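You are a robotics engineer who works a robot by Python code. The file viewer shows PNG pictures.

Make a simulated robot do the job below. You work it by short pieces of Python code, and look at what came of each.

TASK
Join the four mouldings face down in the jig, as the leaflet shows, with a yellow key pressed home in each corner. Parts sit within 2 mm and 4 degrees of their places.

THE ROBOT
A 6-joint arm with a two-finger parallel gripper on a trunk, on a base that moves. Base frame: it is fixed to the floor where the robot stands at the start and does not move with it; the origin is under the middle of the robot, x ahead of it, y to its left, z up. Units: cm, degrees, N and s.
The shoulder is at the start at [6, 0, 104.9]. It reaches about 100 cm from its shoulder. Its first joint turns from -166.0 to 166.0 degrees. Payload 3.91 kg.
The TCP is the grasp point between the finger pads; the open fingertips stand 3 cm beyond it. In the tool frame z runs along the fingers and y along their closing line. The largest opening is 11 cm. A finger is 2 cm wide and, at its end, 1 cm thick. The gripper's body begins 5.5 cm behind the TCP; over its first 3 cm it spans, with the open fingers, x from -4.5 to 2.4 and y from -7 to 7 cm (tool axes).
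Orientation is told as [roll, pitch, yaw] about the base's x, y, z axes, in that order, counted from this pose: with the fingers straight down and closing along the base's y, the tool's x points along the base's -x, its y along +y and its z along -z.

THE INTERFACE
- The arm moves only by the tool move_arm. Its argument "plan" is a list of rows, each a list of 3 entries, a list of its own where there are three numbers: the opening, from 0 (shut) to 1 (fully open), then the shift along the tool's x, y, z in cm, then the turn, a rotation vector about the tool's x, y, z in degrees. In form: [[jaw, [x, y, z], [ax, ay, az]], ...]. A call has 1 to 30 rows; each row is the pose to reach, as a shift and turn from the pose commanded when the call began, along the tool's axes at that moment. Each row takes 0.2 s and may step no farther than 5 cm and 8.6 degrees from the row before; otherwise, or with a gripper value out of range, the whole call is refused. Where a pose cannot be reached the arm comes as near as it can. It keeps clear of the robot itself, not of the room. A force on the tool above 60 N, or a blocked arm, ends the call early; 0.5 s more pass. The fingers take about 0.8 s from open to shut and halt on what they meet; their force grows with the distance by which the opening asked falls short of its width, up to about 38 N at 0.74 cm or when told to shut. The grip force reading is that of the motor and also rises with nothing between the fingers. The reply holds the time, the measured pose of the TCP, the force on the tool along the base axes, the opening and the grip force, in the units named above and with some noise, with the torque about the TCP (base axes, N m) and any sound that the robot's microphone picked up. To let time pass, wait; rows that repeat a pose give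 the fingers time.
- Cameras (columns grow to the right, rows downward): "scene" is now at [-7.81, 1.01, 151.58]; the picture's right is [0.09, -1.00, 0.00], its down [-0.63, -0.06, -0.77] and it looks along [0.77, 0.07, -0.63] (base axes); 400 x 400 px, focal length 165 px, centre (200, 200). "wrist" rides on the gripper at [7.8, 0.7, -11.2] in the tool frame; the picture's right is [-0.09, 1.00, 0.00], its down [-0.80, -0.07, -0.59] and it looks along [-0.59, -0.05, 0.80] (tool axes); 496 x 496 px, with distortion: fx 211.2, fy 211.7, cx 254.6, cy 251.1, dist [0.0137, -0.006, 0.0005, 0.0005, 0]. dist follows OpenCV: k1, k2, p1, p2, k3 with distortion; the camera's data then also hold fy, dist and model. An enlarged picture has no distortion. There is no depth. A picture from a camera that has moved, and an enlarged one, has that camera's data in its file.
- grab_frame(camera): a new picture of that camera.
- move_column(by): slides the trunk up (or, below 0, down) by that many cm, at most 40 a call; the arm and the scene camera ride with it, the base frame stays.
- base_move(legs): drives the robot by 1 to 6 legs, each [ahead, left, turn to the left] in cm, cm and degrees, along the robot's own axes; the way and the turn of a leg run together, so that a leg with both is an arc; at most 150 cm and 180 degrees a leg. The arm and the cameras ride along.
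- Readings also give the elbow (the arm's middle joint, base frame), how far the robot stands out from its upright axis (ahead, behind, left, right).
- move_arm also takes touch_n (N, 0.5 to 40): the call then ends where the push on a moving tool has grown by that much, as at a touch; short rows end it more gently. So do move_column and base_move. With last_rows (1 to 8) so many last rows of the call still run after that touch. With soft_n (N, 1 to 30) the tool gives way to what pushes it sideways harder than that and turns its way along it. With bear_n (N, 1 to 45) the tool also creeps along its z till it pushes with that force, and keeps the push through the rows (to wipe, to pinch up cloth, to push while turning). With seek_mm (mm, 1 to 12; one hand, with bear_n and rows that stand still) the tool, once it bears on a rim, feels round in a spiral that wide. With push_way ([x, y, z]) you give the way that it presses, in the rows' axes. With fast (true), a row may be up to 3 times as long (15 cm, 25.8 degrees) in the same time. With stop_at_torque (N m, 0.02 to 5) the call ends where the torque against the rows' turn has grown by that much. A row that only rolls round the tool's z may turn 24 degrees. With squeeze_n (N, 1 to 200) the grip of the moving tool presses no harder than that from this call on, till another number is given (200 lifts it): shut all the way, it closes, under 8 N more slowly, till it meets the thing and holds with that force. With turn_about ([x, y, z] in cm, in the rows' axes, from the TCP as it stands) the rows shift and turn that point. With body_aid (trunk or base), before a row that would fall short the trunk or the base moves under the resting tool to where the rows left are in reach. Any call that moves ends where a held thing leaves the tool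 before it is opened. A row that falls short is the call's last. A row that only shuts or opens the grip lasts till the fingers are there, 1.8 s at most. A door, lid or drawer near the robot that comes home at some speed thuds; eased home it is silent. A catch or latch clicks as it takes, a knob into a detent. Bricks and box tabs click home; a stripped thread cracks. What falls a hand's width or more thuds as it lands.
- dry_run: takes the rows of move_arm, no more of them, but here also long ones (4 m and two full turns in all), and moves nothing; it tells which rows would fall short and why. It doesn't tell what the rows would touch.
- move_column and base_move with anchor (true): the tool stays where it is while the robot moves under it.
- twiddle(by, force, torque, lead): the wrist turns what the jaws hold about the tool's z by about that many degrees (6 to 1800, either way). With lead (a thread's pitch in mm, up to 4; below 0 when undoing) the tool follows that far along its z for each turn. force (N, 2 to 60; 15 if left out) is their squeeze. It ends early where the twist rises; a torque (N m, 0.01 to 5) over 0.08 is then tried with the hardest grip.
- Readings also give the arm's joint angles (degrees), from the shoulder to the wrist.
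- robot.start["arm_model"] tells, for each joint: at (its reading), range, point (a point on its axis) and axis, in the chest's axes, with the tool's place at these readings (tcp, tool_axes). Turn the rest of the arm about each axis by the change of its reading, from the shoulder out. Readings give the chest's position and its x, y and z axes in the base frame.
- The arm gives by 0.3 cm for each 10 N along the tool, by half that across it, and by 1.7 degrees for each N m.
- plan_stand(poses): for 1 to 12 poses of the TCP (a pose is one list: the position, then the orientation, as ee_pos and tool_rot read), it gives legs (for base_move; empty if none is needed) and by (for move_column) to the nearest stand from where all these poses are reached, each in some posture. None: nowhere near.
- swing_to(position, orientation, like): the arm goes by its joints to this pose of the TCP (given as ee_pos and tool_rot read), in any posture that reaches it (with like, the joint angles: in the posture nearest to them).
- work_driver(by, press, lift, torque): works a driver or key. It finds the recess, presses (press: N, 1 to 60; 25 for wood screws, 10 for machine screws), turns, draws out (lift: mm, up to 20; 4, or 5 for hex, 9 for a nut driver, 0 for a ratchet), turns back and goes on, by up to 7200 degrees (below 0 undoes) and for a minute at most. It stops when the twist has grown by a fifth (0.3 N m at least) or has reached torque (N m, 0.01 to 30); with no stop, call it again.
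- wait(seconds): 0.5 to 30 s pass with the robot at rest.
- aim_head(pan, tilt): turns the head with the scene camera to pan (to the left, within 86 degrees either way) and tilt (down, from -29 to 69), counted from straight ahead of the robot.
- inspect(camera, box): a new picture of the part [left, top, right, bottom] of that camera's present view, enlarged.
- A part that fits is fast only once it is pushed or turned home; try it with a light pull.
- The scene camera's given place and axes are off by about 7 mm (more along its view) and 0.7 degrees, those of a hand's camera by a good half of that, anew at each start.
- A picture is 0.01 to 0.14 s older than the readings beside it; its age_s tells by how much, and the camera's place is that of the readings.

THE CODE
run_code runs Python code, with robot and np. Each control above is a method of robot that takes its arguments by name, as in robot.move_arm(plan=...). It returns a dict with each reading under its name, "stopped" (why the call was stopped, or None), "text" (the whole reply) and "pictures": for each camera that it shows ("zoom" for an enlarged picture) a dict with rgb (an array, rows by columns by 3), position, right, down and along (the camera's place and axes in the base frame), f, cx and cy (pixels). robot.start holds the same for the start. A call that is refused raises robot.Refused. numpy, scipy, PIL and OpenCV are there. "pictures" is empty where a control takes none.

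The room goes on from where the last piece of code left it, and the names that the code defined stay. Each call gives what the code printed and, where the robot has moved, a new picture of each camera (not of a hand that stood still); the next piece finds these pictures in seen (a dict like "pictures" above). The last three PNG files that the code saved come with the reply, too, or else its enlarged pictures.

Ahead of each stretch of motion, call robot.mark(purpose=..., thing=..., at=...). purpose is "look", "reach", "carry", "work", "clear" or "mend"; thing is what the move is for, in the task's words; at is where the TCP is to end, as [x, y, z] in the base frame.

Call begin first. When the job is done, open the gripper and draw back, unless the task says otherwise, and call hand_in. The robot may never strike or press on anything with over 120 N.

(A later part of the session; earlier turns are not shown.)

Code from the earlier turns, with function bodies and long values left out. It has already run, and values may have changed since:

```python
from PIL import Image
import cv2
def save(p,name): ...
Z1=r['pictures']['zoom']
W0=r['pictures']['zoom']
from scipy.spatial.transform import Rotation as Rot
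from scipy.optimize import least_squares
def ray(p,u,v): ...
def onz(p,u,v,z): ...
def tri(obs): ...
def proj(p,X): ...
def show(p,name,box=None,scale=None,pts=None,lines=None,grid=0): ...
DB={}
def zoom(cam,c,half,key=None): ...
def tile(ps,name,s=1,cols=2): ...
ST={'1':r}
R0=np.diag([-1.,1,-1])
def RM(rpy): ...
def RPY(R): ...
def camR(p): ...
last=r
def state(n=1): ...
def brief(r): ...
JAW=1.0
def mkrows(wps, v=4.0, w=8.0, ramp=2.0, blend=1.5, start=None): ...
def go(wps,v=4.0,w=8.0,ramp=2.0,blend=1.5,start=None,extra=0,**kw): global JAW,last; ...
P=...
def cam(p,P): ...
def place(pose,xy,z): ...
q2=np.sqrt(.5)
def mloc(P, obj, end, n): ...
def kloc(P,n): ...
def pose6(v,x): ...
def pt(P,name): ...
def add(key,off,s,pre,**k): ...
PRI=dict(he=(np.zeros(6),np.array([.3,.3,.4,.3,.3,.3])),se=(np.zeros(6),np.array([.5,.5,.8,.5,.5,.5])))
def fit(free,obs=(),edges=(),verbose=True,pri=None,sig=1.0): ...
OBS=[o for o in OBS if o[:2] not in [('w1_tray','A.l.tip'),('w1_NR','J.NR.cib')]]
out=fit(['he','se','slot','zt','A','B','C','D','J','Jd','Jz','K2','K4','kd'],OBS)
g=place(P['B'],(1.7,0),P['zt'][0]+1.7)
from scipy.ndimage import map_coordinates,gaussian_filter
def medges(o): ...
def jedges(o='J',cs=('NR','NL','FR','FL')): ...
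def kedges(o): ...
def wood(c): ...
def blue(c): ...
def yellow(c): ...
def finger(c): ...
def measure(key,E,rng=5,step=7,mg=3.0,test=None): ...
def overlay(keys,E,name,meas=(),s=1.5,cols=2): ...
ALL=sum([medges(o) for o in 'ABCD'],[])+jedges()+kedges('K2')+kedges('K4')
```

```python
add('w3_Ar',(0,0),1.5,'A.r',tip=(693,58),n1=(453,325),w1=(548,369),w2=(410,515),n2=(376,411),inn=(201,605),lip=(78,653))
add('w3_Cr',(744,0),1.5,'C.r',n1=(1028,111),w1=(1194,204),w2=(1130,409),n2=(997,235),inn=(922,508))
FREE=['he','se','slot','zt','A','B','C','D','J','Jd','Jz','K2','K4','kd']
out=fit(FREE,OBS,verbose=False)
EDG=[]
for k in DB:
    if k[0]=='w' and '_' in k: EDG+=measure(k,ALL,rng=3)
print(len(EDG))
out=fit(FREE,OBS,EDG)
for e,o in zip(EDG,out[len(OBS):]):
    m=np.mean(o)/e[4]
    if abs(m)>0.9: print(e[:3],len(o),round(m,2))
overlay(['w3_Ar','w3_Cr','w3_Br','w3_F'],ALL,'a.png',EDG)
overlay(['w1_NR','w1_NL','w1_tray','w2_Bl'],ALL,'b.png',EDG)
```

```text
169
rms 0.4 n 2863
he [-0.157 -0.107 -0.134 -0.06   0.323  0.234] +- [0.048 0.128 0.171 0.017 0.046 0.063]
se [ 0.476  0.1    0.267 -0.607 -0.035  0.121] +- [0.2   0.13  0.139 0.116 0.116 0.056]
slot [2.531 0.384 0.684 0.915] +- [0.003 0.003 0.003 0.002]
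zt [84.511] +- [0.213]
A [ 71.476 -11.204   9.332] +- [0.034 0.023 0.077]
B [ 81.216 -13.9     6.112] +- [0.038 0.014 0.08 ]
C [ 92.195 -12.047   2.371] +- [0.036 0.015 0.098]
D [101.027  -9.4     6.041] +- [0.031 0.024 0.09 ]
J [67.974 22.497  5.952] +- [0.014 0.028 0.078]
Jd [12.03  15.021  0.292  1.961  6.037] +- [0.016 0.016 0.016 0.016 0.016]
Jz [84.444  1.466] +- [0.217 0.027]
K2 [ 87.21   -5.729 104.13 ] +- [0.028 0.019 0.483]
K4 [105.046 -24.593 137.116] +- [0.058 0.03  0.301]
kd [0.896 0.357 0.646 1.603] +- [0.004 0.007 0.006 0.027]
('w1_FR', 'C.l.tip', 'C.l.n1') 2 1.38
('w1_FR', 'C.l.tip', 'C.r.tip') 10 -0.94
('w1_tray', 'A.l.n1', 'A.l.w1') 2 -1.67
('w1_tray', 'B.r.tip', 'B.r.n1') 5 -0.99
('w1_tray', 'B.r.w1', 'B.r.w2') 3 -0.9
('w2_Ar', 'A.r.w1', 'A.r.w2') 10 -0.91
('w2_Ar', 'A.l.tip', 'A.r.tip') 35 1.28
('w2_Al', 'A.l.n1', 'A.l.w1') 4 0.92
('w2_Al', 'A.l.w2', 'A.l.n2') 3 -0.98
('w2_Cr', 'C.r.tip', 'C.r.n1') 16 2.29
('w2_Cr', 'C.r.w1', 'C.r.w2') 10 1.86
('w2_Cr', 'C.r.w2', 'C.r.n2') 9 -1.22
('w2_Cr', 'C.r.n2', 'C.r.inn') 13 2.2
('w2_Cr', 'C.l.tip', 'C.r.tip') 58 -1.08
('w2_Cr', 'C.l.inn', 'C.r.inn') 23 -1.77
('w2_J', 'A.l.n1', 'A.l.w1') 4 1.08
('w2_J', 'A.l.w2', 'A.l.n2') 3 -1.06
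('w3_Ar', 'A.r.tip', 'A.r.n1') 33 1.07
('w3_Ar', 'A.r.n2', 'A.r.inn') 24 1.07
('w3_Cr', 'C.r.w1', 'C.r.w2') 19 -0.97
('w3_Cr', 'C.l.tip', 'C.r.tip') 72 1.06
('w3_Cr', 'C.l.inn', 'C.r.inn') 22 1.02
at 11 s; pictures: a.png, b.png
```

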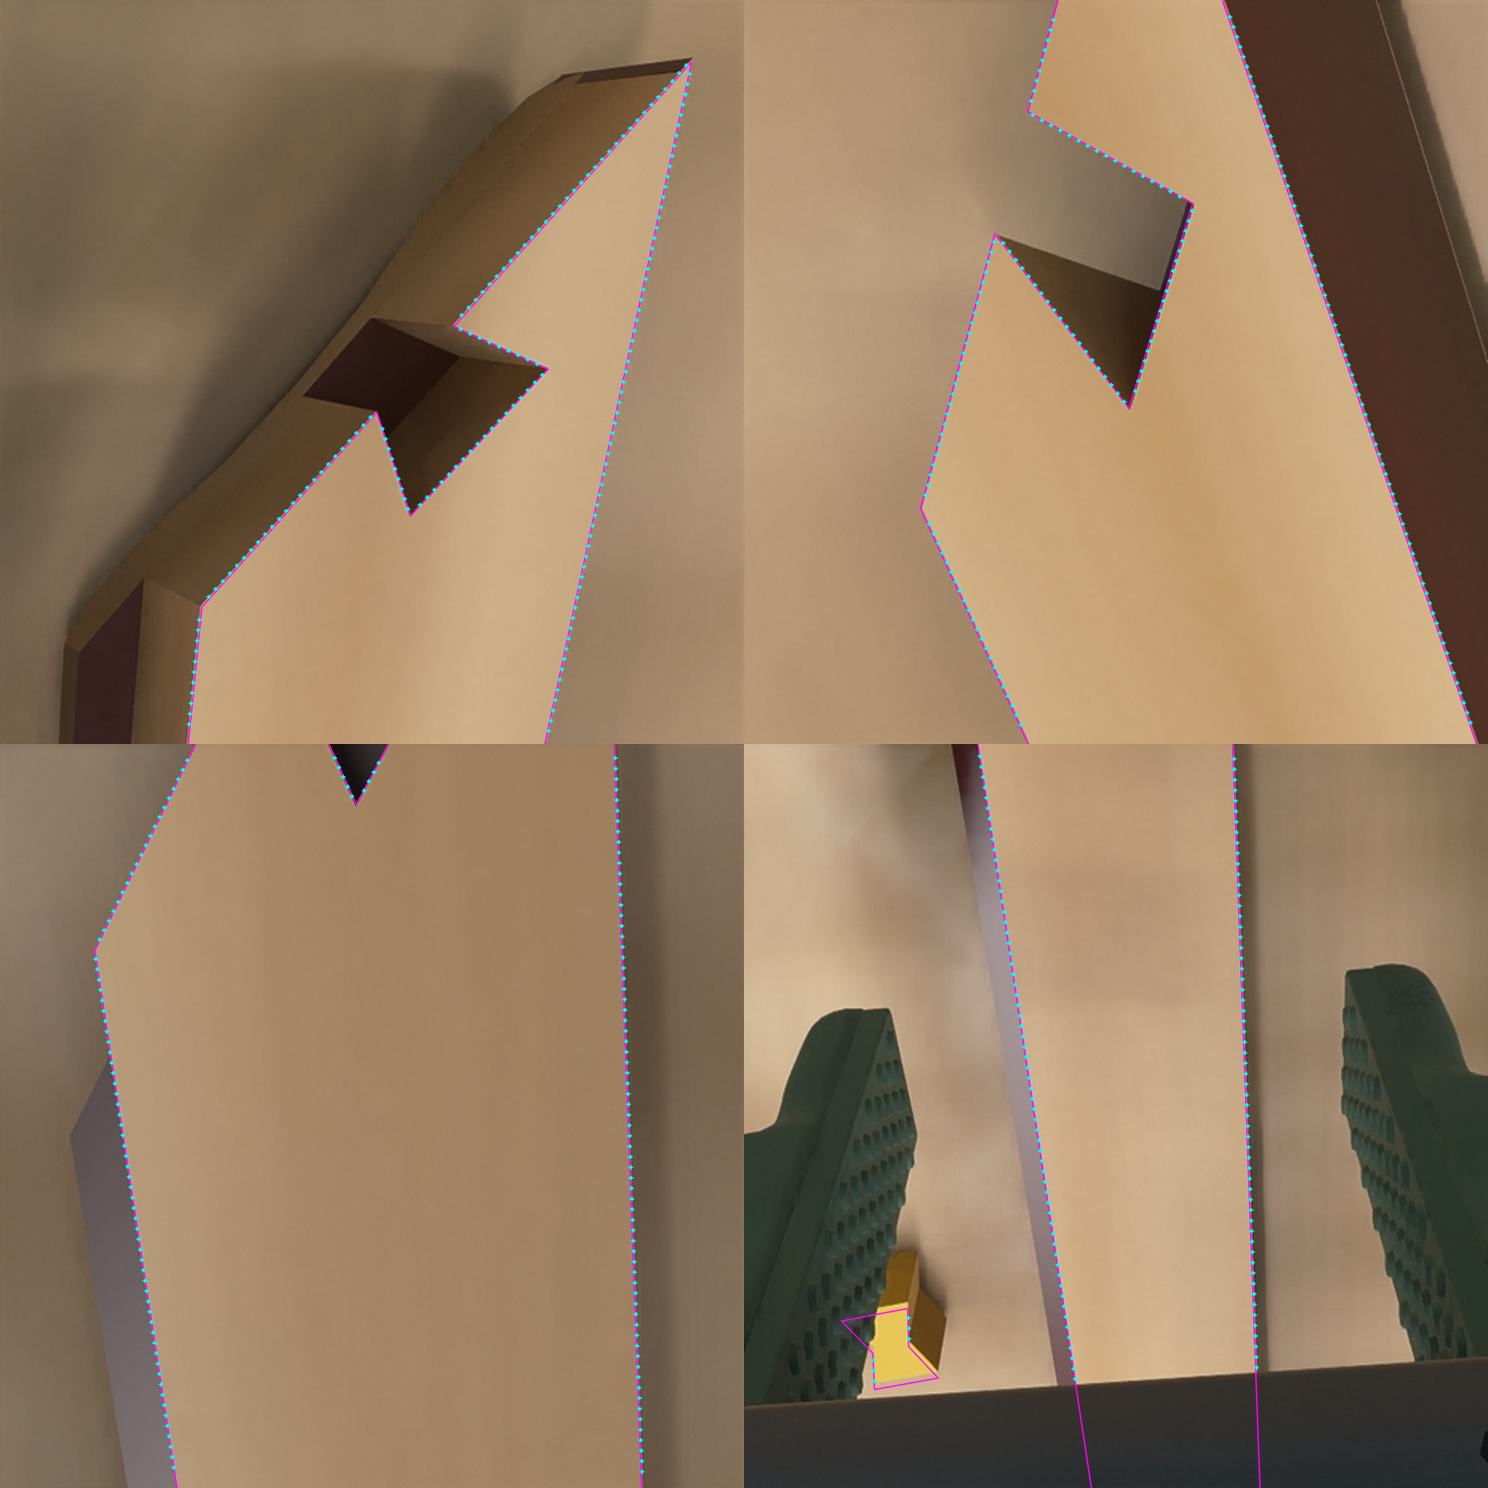

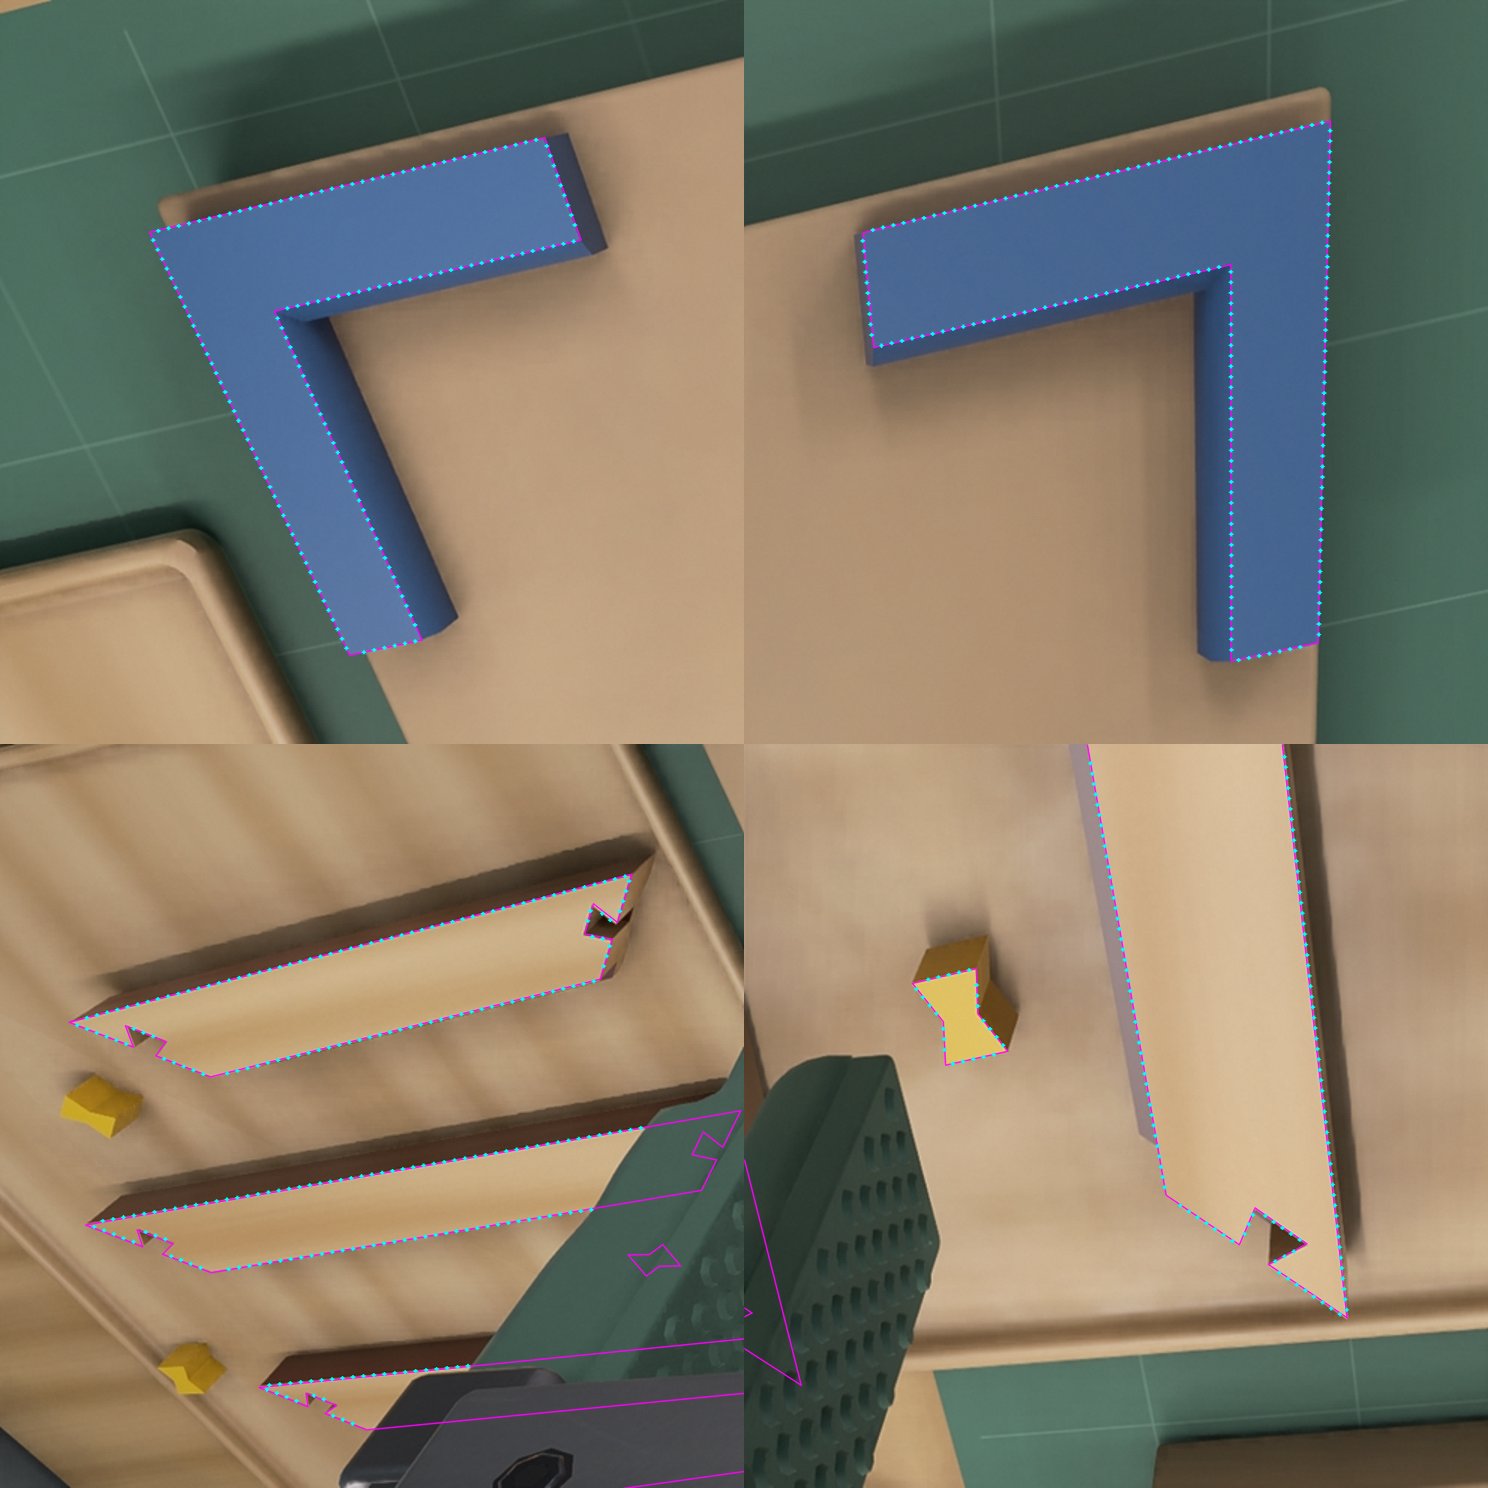

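```python
for k in DB: DB[k]['key']=k
def zoom(cam,c,half,key=None):
    n=400 if cam=='scene' else 496
    l=min(max(c[0]-half,0),n-2*half);t=min(max(c[1]-half,0),n-2*half)
    r=robot.inspect(camera=cam,box=[int(l),int(t),int(l)+2*half,int(t)+2*half]);p=dict(r['pictures']['zoom'])
    if key: DB[key]=p;p['key']=key
    return p
P['in']=np.zeros(3);PRI['in']=(np.zeros(3),np.array([1.,.5,.5]))
def cam(p,P):
    wr=p['rgb'].shape[0]==496
    d=P['he'] if wr else P['se']
    R=camR(p);q=dict(p);q['position']=np.array(p['position'])+R@d[:3]
    R=R@Rot.from_rotvec(d[3:],degrees=True).as_matrix()
    vk='v'+p.get('key','').split('_')[0]
    if vk in P:
        q['position']=q['position']+P[vk][:3];R=Rot.from_rotvec(P[vk][3:],degrees=True).as_matrix()@R
    q['right'],q['down'],q['along']=R.T
    if wr:
        s=1+P['in'][0]/100;q['f']=p['f']*s;q['fy']=p.get('fy',p['f'])*s;q['cx']=p['cx']+p['f']*P['in'][1]/100;q['cy']=p['cy']+p['f']*P['in'][2]/100
    return q
add('w3_F',(744,744),1.5,'K2',t0=(938,1371),t2=(908,1302),t5=(874,1384))
def cost(out): return sum(float((o**2).sum()) for o in out)
print('base',cost(fit(FREE,OBS,EDG,verbose=False)))
print('intr',cost(fit(FREE+['in'],OBS,EDG,verbose=False)),P['in'],P['he'],P['zt'])
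P['in']=np.zeros(3)
def addview(k,s=.07,a=.1): P['v'+k]=np.zeros(6);PRI['v'+k]=(np.zeros(6),np.array([s]*3+[a]*3));return 'v'+k
V=[addview(k) for k in ['w0','w1','w2','w3','s2','Z1']]
print('views',cost(fit(FREE+V,OBS,EDG,verbose=False)),[P[k] for k in V],P['he'],P['zt'])
print('both',cost(fit(FREE+V+['in'],OBS,EDG)))
```

```text
base 489.2539498974869
intr 270.0798645819486 [ 0.212 -0.253  0.541] [ 0.077  0.039 -0.315 -0.287 -0.022  0.46 ] [84.643]
views 109.13136191932497 [array([ 0.007, -0.006,  0.007, -0.013, -0.012,  0.007]), array([-0.004,  0.021,  0.018,  0.01 ,  0.146,  0.012]), array([-0.003, -0.034, -0.08 ,  0.052,  0.033,  0.007]), array([ 0.015,  0.021,  0.045,  0.072,  0.003, -0.035]), array([-0.004, -0.003, -0.026, -0.02 ,  0.043, -0.007]), array([-0.011,  0.   ,  0.023,  0.008, -0.027,  0.009])] [ 0.041 -0.132 -0.314 -0.229  0.124  0.196] [84.694]
rms 0.2 n 2908
he [ 0.024 -0.125 -0.266 -0.128  0.105  0.197] +- [0.125 0.176 0.242 0.13  0.105 0.143]
se [ 0.171  0.048 -0.074 -0.534  0.129  0.059] +- [0.285 0.266 0.21  0.145 0.174 0.134]
slot [2.54  0.382 0.682 0.918] +- [0.003 0.003 0.003 0.002]
zt [84.75] +- [0.286]
A [ 71.39  -11.218   9.282] +- [0.101 0.074 0.167]
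B [ 81.104 -13.919   6.022] +- [0.107 0.065 0.166]
C [ 92.105 -12.093   2.173] +- [0.104 0.067 0.174]
D [100.9    -9.455   5.847] +- [0.098 0.08  0.173]
J [67.889 22.548  5.899] +- [0.066 0.078 0.165]
Jd [12.049 15.039  0.29   1.96   6.048] +- [0.02  0.025 0.016 0.016 0.017]
Jz [84.597  1.465] +- [0.29  0.027]
K2 [ 87.121  -5.777 104.021] +- [0.089 0.066 0.461]
K4 [104.888 -24.65  136.925] +- [0.136 0.087 0.336]
kd [0.896 0.357 0.647 1.573] +- [0.004 0.007 0.006 0.026]
vw0 [ 0.005 -0.011  0.005 -0.02  -0.008  0.003] +- [0.064 0.064 0.068 0.091 0.084 0.095]
vw1 [-0.002  0.025 -0.01   0.002  0.145  0.007] +- [0.064 0.065 0.058 0.063 0.081 0.064]
vw2 [ 0.001 -0.025 -0.076  0.043  0.039  0.01 ] +- [0.051 0.055 0.055 0.074 0.062 0.06 ]
vw3 [ 0.012  0.014  0.09   0.073  0.011 -0.031] +- [0.051 0.054 0.069 0.081 0.064 0.06 ]
vs2 [-0.005 -0.004 -0.026 -0.02   0.042 -0.011] +- [0.068 0.068 0.071 0.083 0.085 0.086]
vZ1 [-0.01   0.001  0.024  0.006 -0.025  0.013] +- [0.069 0.068 0.071 0.086 0.083 0.082]
in [-0.128 -0.072 -0.259] +- [0.274 0.079 0.206]
both 104.99479659673631
at 11 s; pictures: none, as the robot has not moved
```

```python
P['in']=np.zeros(3)
out=fit(FREE+V,OBS,EDG,verbose=False)
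# nominal hand-eye
for k in '123':
    r=ST[k];p=DB['w'+k];R=RM(r['tool_rot']);print(R.T@(p['position']-np.array(r['ee_pos'])),Rot.from_matrix(R.T@camR(p)).as_rotvec(degrees=True))
HT=np.mean([RM(ST[k]['tool_rot']).T@(DB['w'+k]['position']-np.array(ST[k]['ee_pos'])) for k in '123'],0)
HR=Rot.from_matrix([RM(ST[k]['tool_rot']).T@camR(DB['w'+k]) for k in '123']).mean().as_matrix()
def toolcam(p,P=P):
    q=dict(p);q['key']='none';q['position']=HT;q['right'],q['down'],q['along']=HR.T
    return cam(q,P)
FO=[('w1_FR',(0,744),-5.5,(181,948),(242,1133)),('w1_FL',(744,744),5.5,(1261,998),(1234,1197)),('w2_Bl',(744,0),-3.84,(890,313),(940,497)),('w2_Al',(744,744),3.84,(1219,927),(1206,1130)),('w3_F',(744,744),-2.795,(888,1009),(917,1134)),('w3_F',(744,744),2.795,(1346,970),(1342,1108))]
for k,off,y,a,b in FO:
    res=[]
    for u,v in (a,b):
        o,d=ray(toolcam(DB[k]),(u-off[0])/1.5,(v-off[1])/1.5);res.append(o+d*(y-o[1])/d[1]);res.append(o+d*(3-o[2])/d[2])
    print(k,res)
print(P['B'],P['zt'],P['vw3'])
```

```text
[  7.769   0.634 -11.19 ] [-27.499 -30.211  91.451]
[  7.716   0.567 -11.286] [-27.506 -30.124  91.658]
[  7.823   0.636 -11.137] [-27.647 -30.132  91.45 ]
w1_FR [array([ 1.043, -5.5  ,  3.102]), array([ 1.092, -5.457,  3.   ]), array([-0.858, -5.5  ,  3.098]), array([-0.798, -5.458,  3.   ])]
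w1_FL [array([1.171, 5.5  , 2.819]), array([1.083, 5.561, 3.   ]), array([-0.714,  5.5  ,  2.852]), array([-0.805,  5.55 ,  3.   ])]
w2_Bl [array([ 1.087, -3.84 ,  2.999]), array([ 1.086, -3.84 ,  3.   ]), array([-0.804, -3.84 ,  3.045]), array([-0.776, -3.826,  3.   ])]
w2_Al [array([1.264, 3.84 , 2.614]), array([1.077, 3.927, 3.   ]), array([-0.653,  3.84 ,  2.637]), array([-0.878,  3.922,  3.   ])]
w3_F [array([ 1.12 , -2.795,  2.934]), array([ 1.088, -2.811,  3.   ]), array([-0.776, -2.795,  3.015]), array([-0.767, -2.791,  3.   ])]
w3_F [array([1.381, 2.795, 2.407]), array([1.094, 2.886, 3.   ]), array([-0.594,  2.795,  2.536]), array([-0.882,  2.866,  3.   ])]
[ 81.101 -13.932   6.009] [84.694] [ 0.015  0.021  0.045  0.072  0.003 -0.035]
at 11 s; pictures: none, as the robot has not moved
```

```python
ST['0']=robot.start
ORIG={k:{n:DB[k][n] for n in ('position','right','down','along')} for k in DB}
def from_tcp(k,r):
    R=RM(r['tool_rot']);DB[k]['position']=np.array(r['ee_pos'])+R@HT;DB[k]['right'],DB[k]['down'],DB[k]['along']=(R@HR).T
for k in DB:
    if k[0]=='w': from_tcp(k,ST[k[1]])
for k in V:P[k]=np.zeros(6)
print('base',cost(fit(FREE,OBS,EDG,verbose=False)),P['he'],P['zt'])
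print('views',cost(fit(FREE+V,OBS,EDG)))
print(ST['3']['tool_rot'],ST['3']['joint angles'])
```

```text
base 345.40853707434746 [ 0.045 -0.193 -0.38  -0.248  0.039  0.152] [84.732]
rms 0.2 n 2905
he [ 0.037 -0.153 -0.329 -0.189  0.117  0.2  ] +- [0.123 0.179 0.232 0.076 0.104 0.145]
se [ 0.207  0.059 -0.083 -0.542  0.132  0.075] +- [0.286 0.267 0.209 0.145 0.174 0.134]
slot [2.54  0.382 0.682 0.918] +- [0.003 0.003 0.003 0.002]
zt [84.71] +- [0.288]
A [ 71.384 -11.253   9.26 ] +- [0.1   0.073 0.168]
B [ 81.101 -13.954   5.99 ] +- [0.106 0.064 0.167]
C [ 92.105 -12.131   2.147] +- [0.103 0.066 0.175]
D [100.912  -9.494   5.787] +- [0.098 0.079 0.173]
J [67.899 22.53   5.88 ] +- [0.064 0.076 0.165]
Jd [12.05  15.048  0.291  1.961  6.049] +- [0.019 0.022 0.015 0.015 0.016]
Jz [84.558  1.467] +- [0.292 0.027]
K2 [ 87.125  -5.818 104.008] +- [0.089 0.064 0.462]
K4 [104.884 -24.688 136.878] +- [0.136 0.086 0.337]
kd [0.895 0.357 0.647 1.575] +- [0.004 0.007 0.006 0.025]
vw0 [-0.031 -0.003 -0.014 -0.011  0.066  0.014] +- [0.068 0.064 0.069 0.09  0.092 0.096]
vw1 [ 0.033  0.019  0.018 -0.065  0.094  0.041] +- [0.068 0.064 0.05  0.067 0.078 0.069]
vw2 [ 0.025  0.012  0.009  0.056  0.057 -0.124] +- [0.052 0.053 0.044 0.075 0.066 0.067]
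vw3 [-0.011 -0.024 -0.011  0.13   0.059  0.035] +- [0.051 0.053 0.043 0.091 0.068 0.067]
vs2 [-0.004 -0.003 -0.025 -0.017  0.043 -0.009] +- [0.068 0.068 0.071 0.083 0.085 0.085]
vZ1 [-0.011 -0.001  0.023  0.005 -0.026  0.009] +- [0.069 0.068 0.07  0.086 0.083 0.081]
views 110.65852007484717
[-0.1, 0.1, 95.9] [1.1, 47.3, 0.0, 80.9, -0.1, 51.6, -96.9]
at 11 s; pictures: none, as the robot has not moved
```

```python
def blendcam(k,r):
    if k not in ORIG: ORIG[k]={n:DB[k][n] for n in ('position','right','down','along')}
    Rc=camR(ORIG[k])@HR.T;pc=ORIG[k]['position']-Rc@HT
    R=Rot.from_matrix([RM(r['tool_rot']),Rc]).mean().as_matrix();p=.75*np.array(r['ee_pos'])+.25*pc
    DB[k]['position']=p+R@HT;DB[k]['right'],DB[k]['down'],DB[k]['along']=(R@HR).T;DB[k]['tool']=(p,R)
for k in DB:
    if k[0]=='w': blendcam(k,ST[k[1]])
V=[addview(k,.04,.08) for k in ['w0','w1','w2','w3']]+V[4:]
print(cost(fit(FREE+V,OBS,EDG,verbose=False)),P['B'],P['zt'],P['J'],P['Jz'],P['he'])
g=place(P['B'],(1.7,0),P['zt'][0]+1.8);print(g)
yaw=P['B'][2]+90
def grip_rows(wps,jaw,**kw):
    global last,JAW
    rows,a=mkrows(wps,v=kw.pop('v',2.0));rows.append([jaw,rows[-1][1],rows[-1][2]])
    last=robot.move_arm(plan=rows,**kw);JAW=jaw;brief(last)
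robot.mark(purpose='reach',thing='long moulding',at=g.round(1).tolist())
grip_rows([(g,[0,0,yaw],0.5)],0.0)
```

```text
112.37140759362424 [ 81.091 -13.951   5.982] [84.719] [67.896 22.532  5.871] [84.565  1.467] [ 0.047 -0.137 -0.333 -0.191  0.107  0.218]
[ 82.782 -13.774  86.519]
t 12.9 pos [82.88, -13.89, 86.45] rot [0.2, 0.1, 95.9] F [0.2, -0.1, 0.4] T [-0.01, 0.0, 0.03] w 3.35 ff 38.3 stop None
    joint angles: [1.1, 51.7, 0.0, 81.6, -0.1, 46.7, -96.8]
    joints allow a turn about the tool's z of: [270.0, -70.0]
at 13 s; pictures: scene, wrist
```

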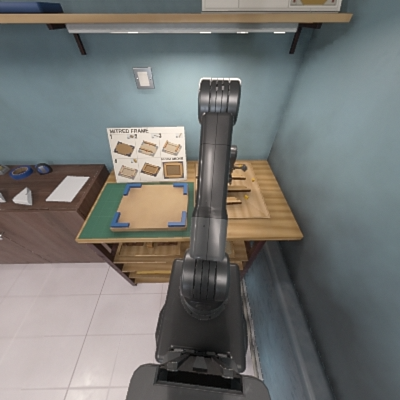

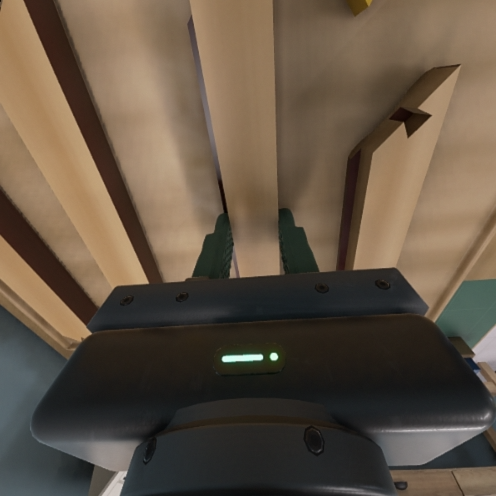

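```python
def view(n,zs):
    ST[n]=last;ks=[]
    for k,c,h in zs:
        kk=f'w{n}_{k}';zoom('wrist',c,h,kk);ORIG.pop(kk,None);blendcam(kk,last);ks.append(kk)
    addview('w'+n,.04,.08);return ks
def toolpose(k):
    # tool pose in the model's frame, from the corrected camera
    c=cam(DB[k],P);t=toolcam(DB[k]);Rw=camR(c)@camR(t).T
    return c['position']-Rw@t['position'],Rw
ks=view('4',[('Ar',(405,115),60),('b1',(235,55),55),('b2',(255,225),52),('c',(90,170),80)])
E=medges('A')+medges('C')+medges('D')
for rg in (6,3):
    e4=sum([measure(k,E,rng=rg) for k in (ks[0],ks[3])],[]);fit(['vw4'],(),e4,verbose=rg==3)
P['Bh']=np.array([*P['B'][:2]+[.1,0],P['zt'][0],0,0,P['B'][2]])
EB=[('Bh.l.tip','Bh.r.tip'),('Bh.l.inn','Bh.r.inn')]
overlay(ks,E+EB+[('Bh.l.lip','Bh.r.lip')],'a.png',e4)
p,R=toolpose(ks[0]);print(p,RPY(R))
```

```text
rms 0.18 n 322
vw4 [-0.002  0.102  0.03   0.048 -0.023  0.01 ] +- [0.02  0.02  0.007 0.076 0.055 0.064]
[ 82.87  -13.782  86.477] [ 0.143  0.012 95.9  ]
at 13 s; pictures: a.png
```

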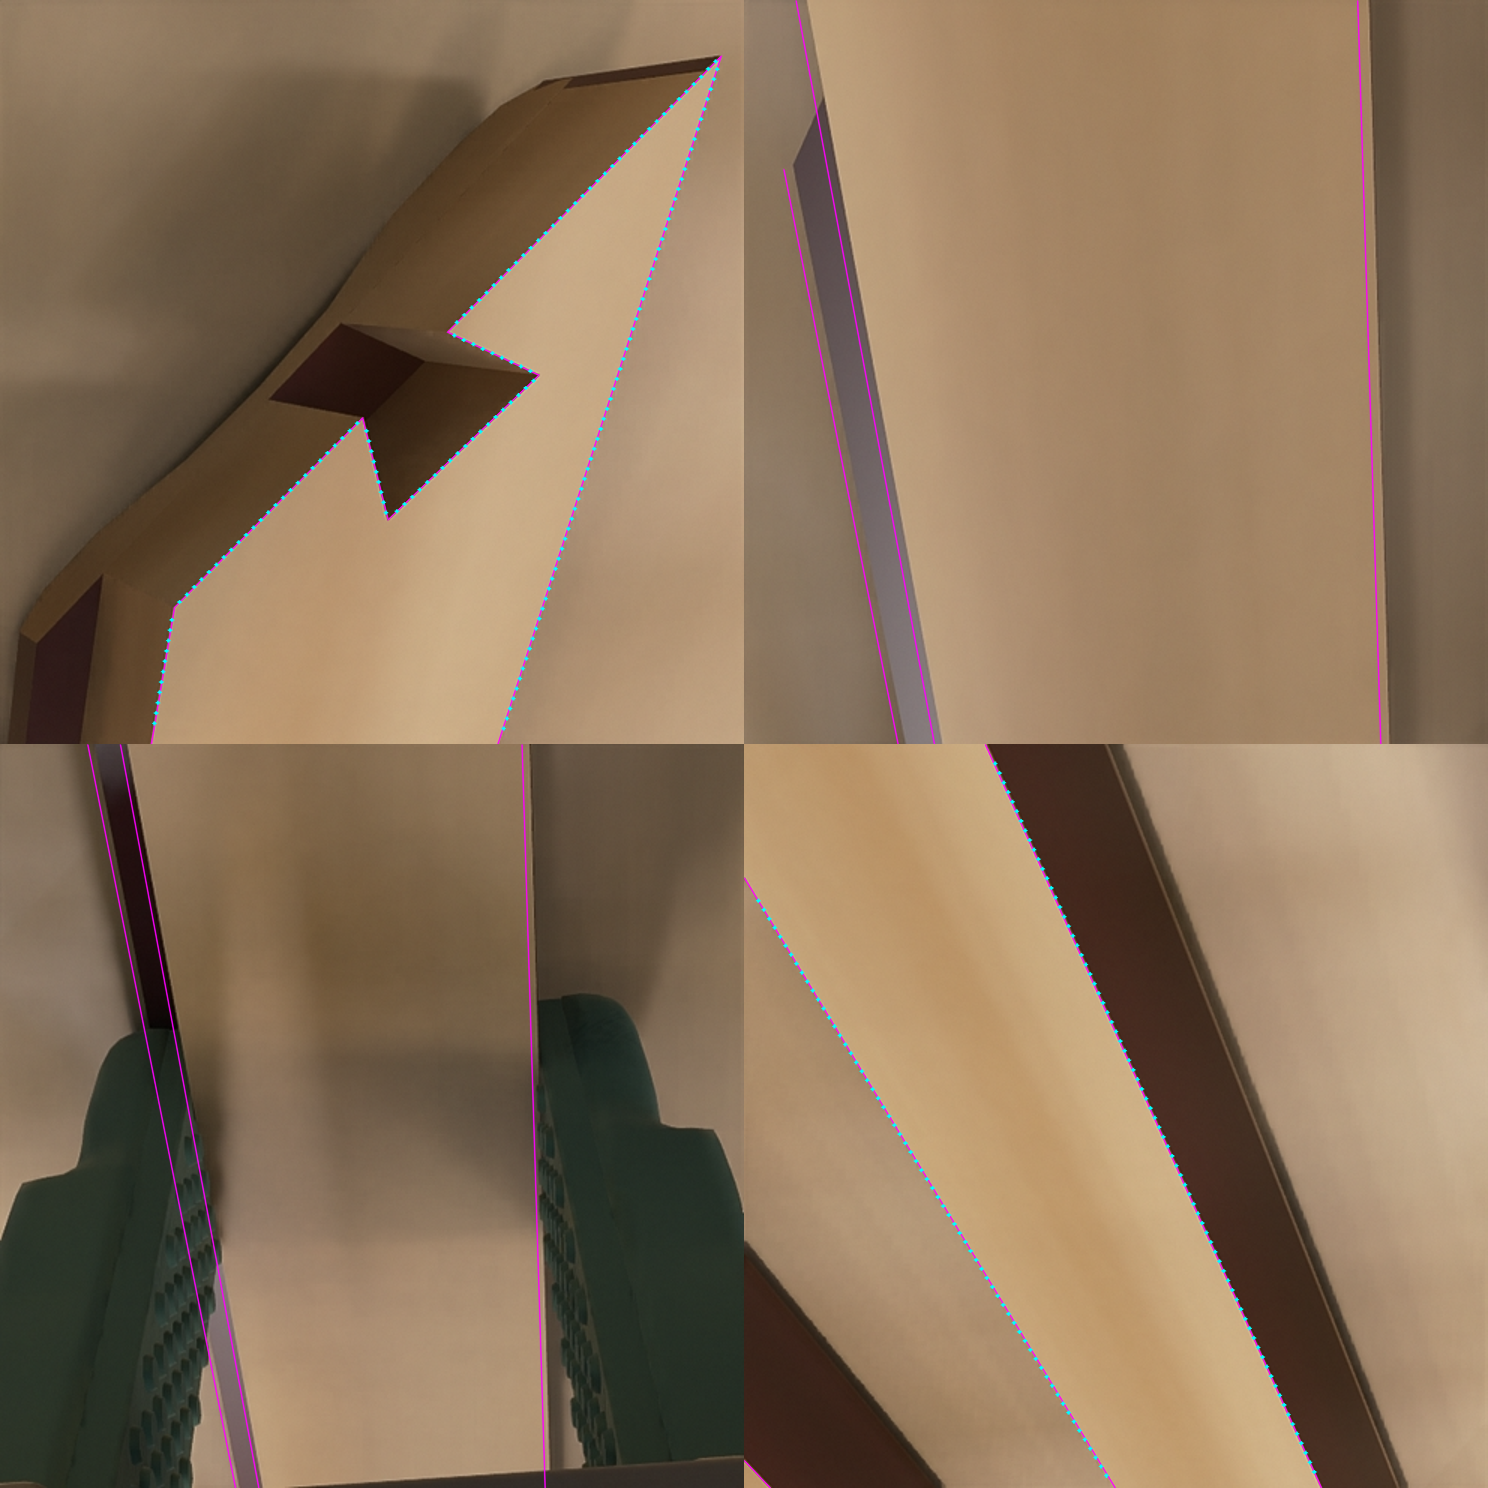

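```python
EDG+=e4;V.append('vw4')
def heldfit(o,src,ks,obs=(),E=None):
    P[o]=np.array([*P[src][:2],P['zt'][0],0,0,P[src][2]]);pr={o:(P[o].copy(),np.array([.3,.05,.03,.1,.5,2]))}
    E=E or [(o+'.l.tip',o+'.r.tip'),(o+'.l.inn',o+'.r.inn')]
    for rg in (9,3):
        e=sum([measure(k,E,rng=rg,test=lambda c:c[0]>80 and c[0]>c[1]>c[2]) for k in ks],[]);fit([o],obs,e,verbose=rg==3,pri=pr)
    p,R=toolpose(ks[0]);Ro=Rot.from_euler('xyz',P[o][3:],degrees=True).as_matrix()
    H=(R.T@(P[o][:3]-p),R.T@Ro);print('in tool',H[0],Rot.from_matrix(R0@H[1]).as_euler('xyz',degrees=True));return H,e
H,e=heldfit('Bh','B',ks[1:3],[('w4_b1','Bh.r.lip',(793-744)/1.5,165/1.5)])
def tool_for(H,po,yaw):
    R=Rot.from_euler('z',yaw,degrees=True).as_matrix()@H[1].T
    return po-R@H[0],RPY(R)
tp,te=tool_for(H,place(P['J'],(-12.0,0),P['Jz'][0]+2),P['J'][2]);print(tp,te)
p,R=toolpose(ks[0])
wps=[(p+[0,0,8],RPY(R),0),(tp+[0,0,6.5],te,0),(tp+[0,0,2.2],te,0)]
rows,a=mkrows(wps,v=3.2,start=(p,RPY(R)));print(a[:,:3]);print(robot.dry_run(plan=rows)['text'])
```

```text
rms 0.08 n 239
Bh [ 81.136 -13.965  84.733  -0.003   0.074   5.929] +- [0.005 0.01  0.022 0.092 0.293 0.038]
in tool [0.004 1.74  1.749] [  0.008  -0.069 -89.971]
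[57.691 21.487 88.311] [ 0.069  0.008 95.841]
[[ 82.87  -13.782  87.25 ]
 [ 82.87  -13.782  89.568]
 [ 82.572 -13.363  92.149]
 [ 81.722 -12.173  93.789]
 [ 80.323 -10.214  94.49 ]
 [ 78.539  -7.715  94.535]
 [ 76.743  -5.199  94.558]
 [ 74.948  -2.684  94.582]
 [ 73.152  -0.168  94.606]
 [ 71.356   2.347  94.63 ]
 [ 69.56    4.862  94.654]
 [ 67.764   7.378  94.678]
 [ 65.968   9.893  94.702]
 [ 64.172  12.409  94.725]
 [ 62.377  14.924  94.749]
 [ 60.581  17.44   94.773]
 [ 59.071  19.554  94.3  ]
 [ 57.876  21.228  93.282]
 [ 57.691  21.487  91.284]
 [ 57.691  21.487  90.511]]
every row is in reach
at 13 s; pictures: scene, wrist
```

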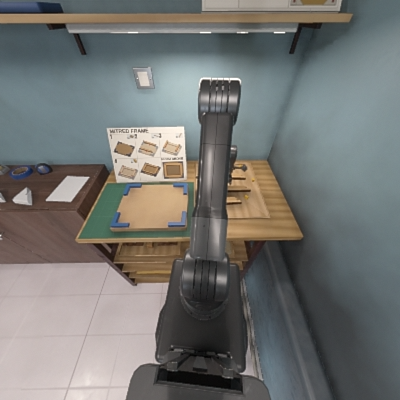

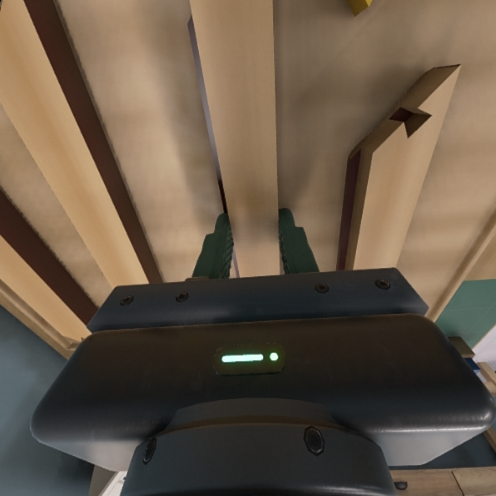

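```python
robot.mark(purpose='carry',thing='long moulding',at=tp.round(1).tolist())
go(wps,v=3.2,start=(p,RPY(R)))
```

```text
t 17.9 pos [57.57, 21.39, 90.48] rot [0.2, 0.1, 95.9] F [-0.5, 0.0, -1.0] T [-0.03, 0.0, -0.03] w 3.35 ff 37.9 stop None
    joint angles: [-53.9, 35.9, 0.0, 106.8, 0.0, 37.4, -41.9]
    joints allow a turn about the tool's z of: [210.0, -130.0]
at 18 s; pictures: scene, wrist
```

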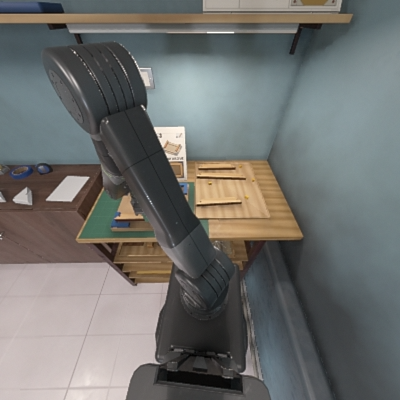

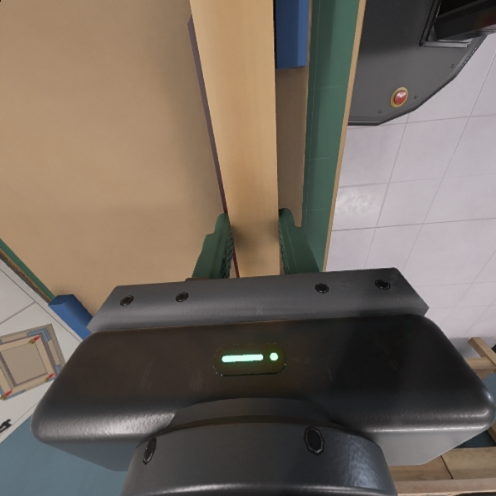

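```python
ks=view('5',[('j',(285,45),45),('b1',(235,55),55),('b2',(255,225),52),('j2',(70,310),42)])
EJ=jedges()
for rg in (9,3):
    e5=measure(ks[0],[('J.NR.cot','J.NR.yot'),('J.NR.yot','J.NR.yit'),('J.NR.yit','J.NR.cit')],rng=rg,mg=1.5)+measure(ks[3],jedges(cs=['FL']),rng=rg);fit(['vw5'],(),e5,verbose=rg==3)
p,R=toolpose(ks[0]);print(p,RPY(R))
def sethel(o,H,p,R): P[o]=np.r_[p+R@H[0],Rot.from_matrix(R@H[1]).as_euler('xyz',degrees=True)]
sethel('Bh',H,p,R)
overlay(ks,EJ+EB+[('Bh.l.lip','Bh.r.lip')],'a.png',e5)
zoom('scene',(122,215),22,'s5_a');tile([DB['s5_a']],'b.png',2,1)
```

```text
rms 0.15 n 93
vw5 [-0.002  0.023  0.024  0.036 -0.032  0.053] +- [0.036 0.038 0.036 0.066 0.067 0.061]
[57.541 21.386 90.495] [ 0.12   0.057 96.002]
at 18 s; pictures: a.png, b.png
```

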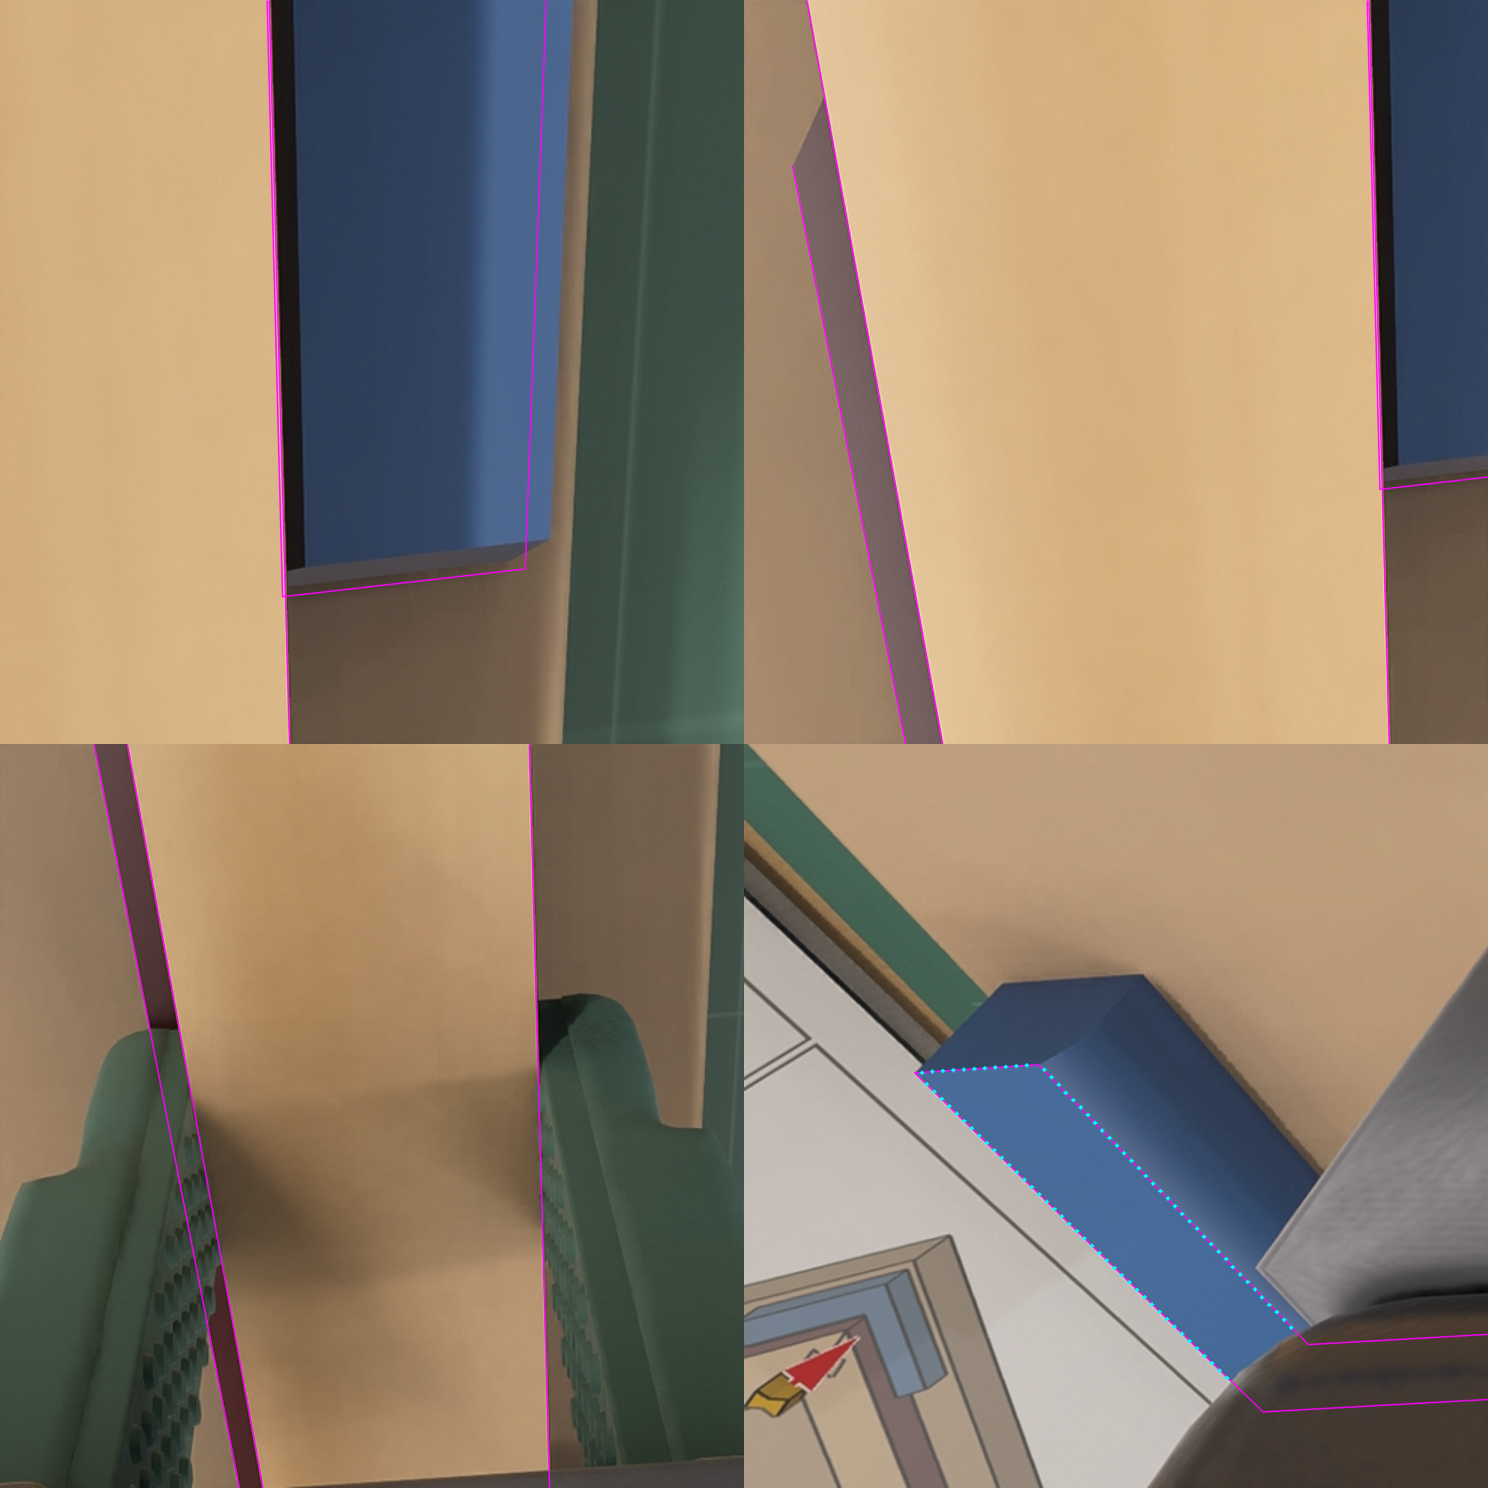

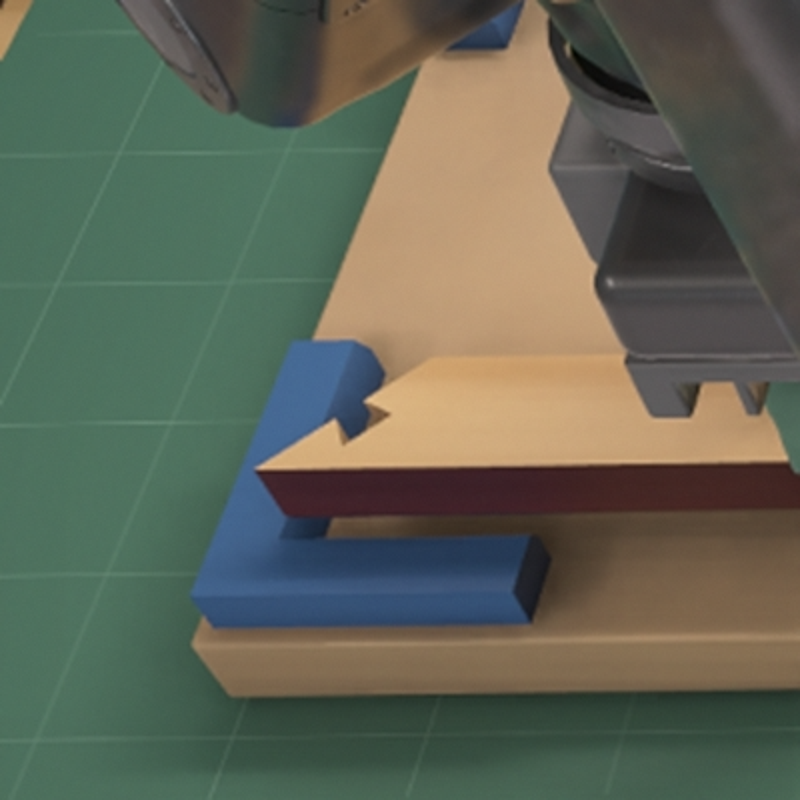

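```python
add('w5_j',(0,0),1.5,'J.NR',yot=(550,540),yit=(305,568))
V=[addview(k,.07,.08) for k in ['w0','w1','w2','w3','w4','w5']]+['vs2','vZ1']
fit(FREE+V,OBS,EDG+e5,verbose=False)
e5=measure(ks[0],[('J.NR.cot','J.NR.yot'),('J.NR.yot','J.NR.yit'),('J.NR.yit','J.NR.cit')],rng=3,mg=1.5,test=lambda c:c[2]>c[0]+25)+measure(ks[3],jedges(cs=['FL']),rng=3)
print([(e[1:3],len(e[3])) for e in e5])
print(cost(fit(FREE+V,OBS,EDG+e5)))
p,R=toolpose(ks[0]);print(p,RPY(R))
```

```text
[(('J.NR.cot', 'J.NR.yot'), 50), (('J.NR.yot', 'J.NR.yit'), 23), (('J.NR.yit', 'J.NR.cit'), 53), (('J.FL.cot', 'J.FL.yot'), 42), (('J.FL.yot', 'J.FL.yit'), 11), (('J.FL.yit', 'J.FL.cit'), 35)]
rms 0.19 n 3451
he [-0.115 -0.143 -0.301 -0.187  0.211  0.065] +- [0.078 0.175 0.229 0.059 0.071 0.089]
se [ 0.436  0.048  0.006 -0.532  0.009 -0.015] +- [0.241 0.265 0.202 0.145 0.149 0.115]
slot [2.541 0.382 0.682 0.919] +- [0.003 0.003 0.002 0.002]
zt [84.692] +- [0.284]
A [ 71.498 -11.322   9.427] +- [0.075 0.057 0.103]
B [ 81.223 -13.996   6.162] +- [0.078 0.058 0.102]
C [ 92.221 -12.139   2.33 ] +- [0.077 0.063 0.113]
D [101.021  -9.476   5.977] +- [0.074 0.071 0.109]
J [67.913 22.446  6.05 ] +- [0.055 0.055 0.1  ]
Jd [12.05  15.048  0.292  1.96   6.049] +- [0.019 0.021 0.015 0.015 0.016]
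Jz [84.539  1.468] +- [0.287 0.027]
K2 [ 87.223  -5.84  104.184] +- [0.07  0.061 0.443]
K4 [105.044 -24.658 137.062] +- [0.096 0.076 0.309]
kd [0.896 0.357 0.647 1.574] +- [0.004 0.007 0.006 0.025]
vw0 [-0.028 -0.023 -0.014 -0.026  0.038 -0.001] +- [0.065 0.063 0.068 0.075 0.073 0.077]
vw1 [ 0.022  0.035  0.018 -0.017  0.088  0.026] +- [0.064 0.064 0.045 0.049 0.064 0.045]
vw2 [ 0.014 -0.058 -0.006  0.056  0.048 -0.059] +- [0.041 0.048 0.036 0.061 0.05  0.044]
vw3 [-0.017 -0.059  0.01   0.076  0.036  0.001] +- [0.041 0.048 0.035 0.072 0.052 0.045]
vw4 [-0.007  0.059  0.035  0.017 -0.021  0.024] +- [0.042 0.048 0.035 0.072 0.064 0.067]
vw5 [ 0.028  0.052 -0.043 -0.019  0.009  0.008] +- [0.059 0.055 0.044 0.07  0.07  0.048]
vs2 [-0.004 -0.01  -0.023 -0.039  0.035 -0.003] +- [0.068 0.068 0.071 0.084 0.084 0.085]
vZ1 [-0.008  0.003  0.021  0.026 -0.022  0.021] +- [0.069 0.068 0.07  0.086 0.082 0.082]
116.04140461405395
[57.569 21.404 90.421] [ 0.167  0.107 95.958]
at 18 s; pictures: none, as the robot has not moved
```

```python
EDG+=e5
def astool(k):
    q=dict(DB[k]);q['key']='none';q['position']=HT;q['right'],q['down'],q['along']=HR.T;DB['t'+k[1:]]=q;return 't'+k[1:]
P['Bt']=np.r_[H[0],Rot.from_matrix(H[1]).as_euler('xyz',degrees=True)];print(P['Bt'])
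PRI['Bt']=(np.array([0,1.7,1.75,np.sign(P['Bt'][3])*180,0,np.round(P['Bt'][5]/90)*90]),np.array([.3,.02,.5,.5,.3,.1]))
EDG+=[(astool(k),a.replace('Bh','Bt'),b.replace('Bh','Bt'),uv,w) for k,a,b,uv,w in e]
FREE.append('Bt')
print(cost(fit(FREE+V,OBS,EDG,verbose=False)),P['he'],P['Bt'],P['J'],P['Jz'],[P[k] for k in V])
H,e=heldfit('Bh','B',['w4_b1','w4_b2'],[('w4_b1','Bh.r.lip',(793-744)/1.5,165/1.5)])
tp,te=tool_for(H,place(P['J'],(-12.0,0),P['Jz'][0]+2),P['J'][2]);print('target',tp,te)
p,R=toolpose(ks[0]);print('now',p,RPY(R))
sethel('Bh',H,p,R)
overlay(['s5_a'],EJ+medges('Bh')+[('Bh.l.tip','Bh.l.tipb')],'a.png',s=2.4,cols=1)
```

```text
[   0.004    1.74     1.749 -179.992    0.069  -90.029]
116.3113279422768 [-0.002 -0.136 -0.304 -0.184  0.131  0.177] [  -0.001    1.695    1.75  -179.922    0.004  -90.075] [67.895 22.483  5.916] [84.544  1.468] [array([-0.032, -0.016, -0.015, -0.019,  0.042,  0.002]), array([ 0.003, -0.001,  0.023, -0.025,  0.094,  0.029]), array([ 0.007, -0.055, -0.005,  0.059,  0.047, -0.054]), array([-0.023, -0.062,  0.011,  0.077,  0.036,  0.006]), array([-0.013,  0.054,  0.035,  0.018, -0.021,  0.027]), array([ 0.096,  0.106, -0.049, -0.011, -0.005,  0.014]), array([-0.005, -0.005, -0.025, -0.022,  0.043, -0.008]), array([-0.009,  0.   ,  0.022,  0.009, -0.027,  0.012])]
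rms 0.07 n 242
Bh [ 81.165 -14.006  84.714  -0.007   0.068   5.995] +- [0.005 0.01  0.022 0.092 0.293 0.038]
in tool [-0.006  1.695  1.768] [  0.034  -0.081 -89.922]
target [57.649 21.414 88.31 ] [ 0.081  0.034 95.839]
now [57.639 21.46  90.416] [ 0.152  0.1   95.963]
at 18 s; pictures: a.png
```

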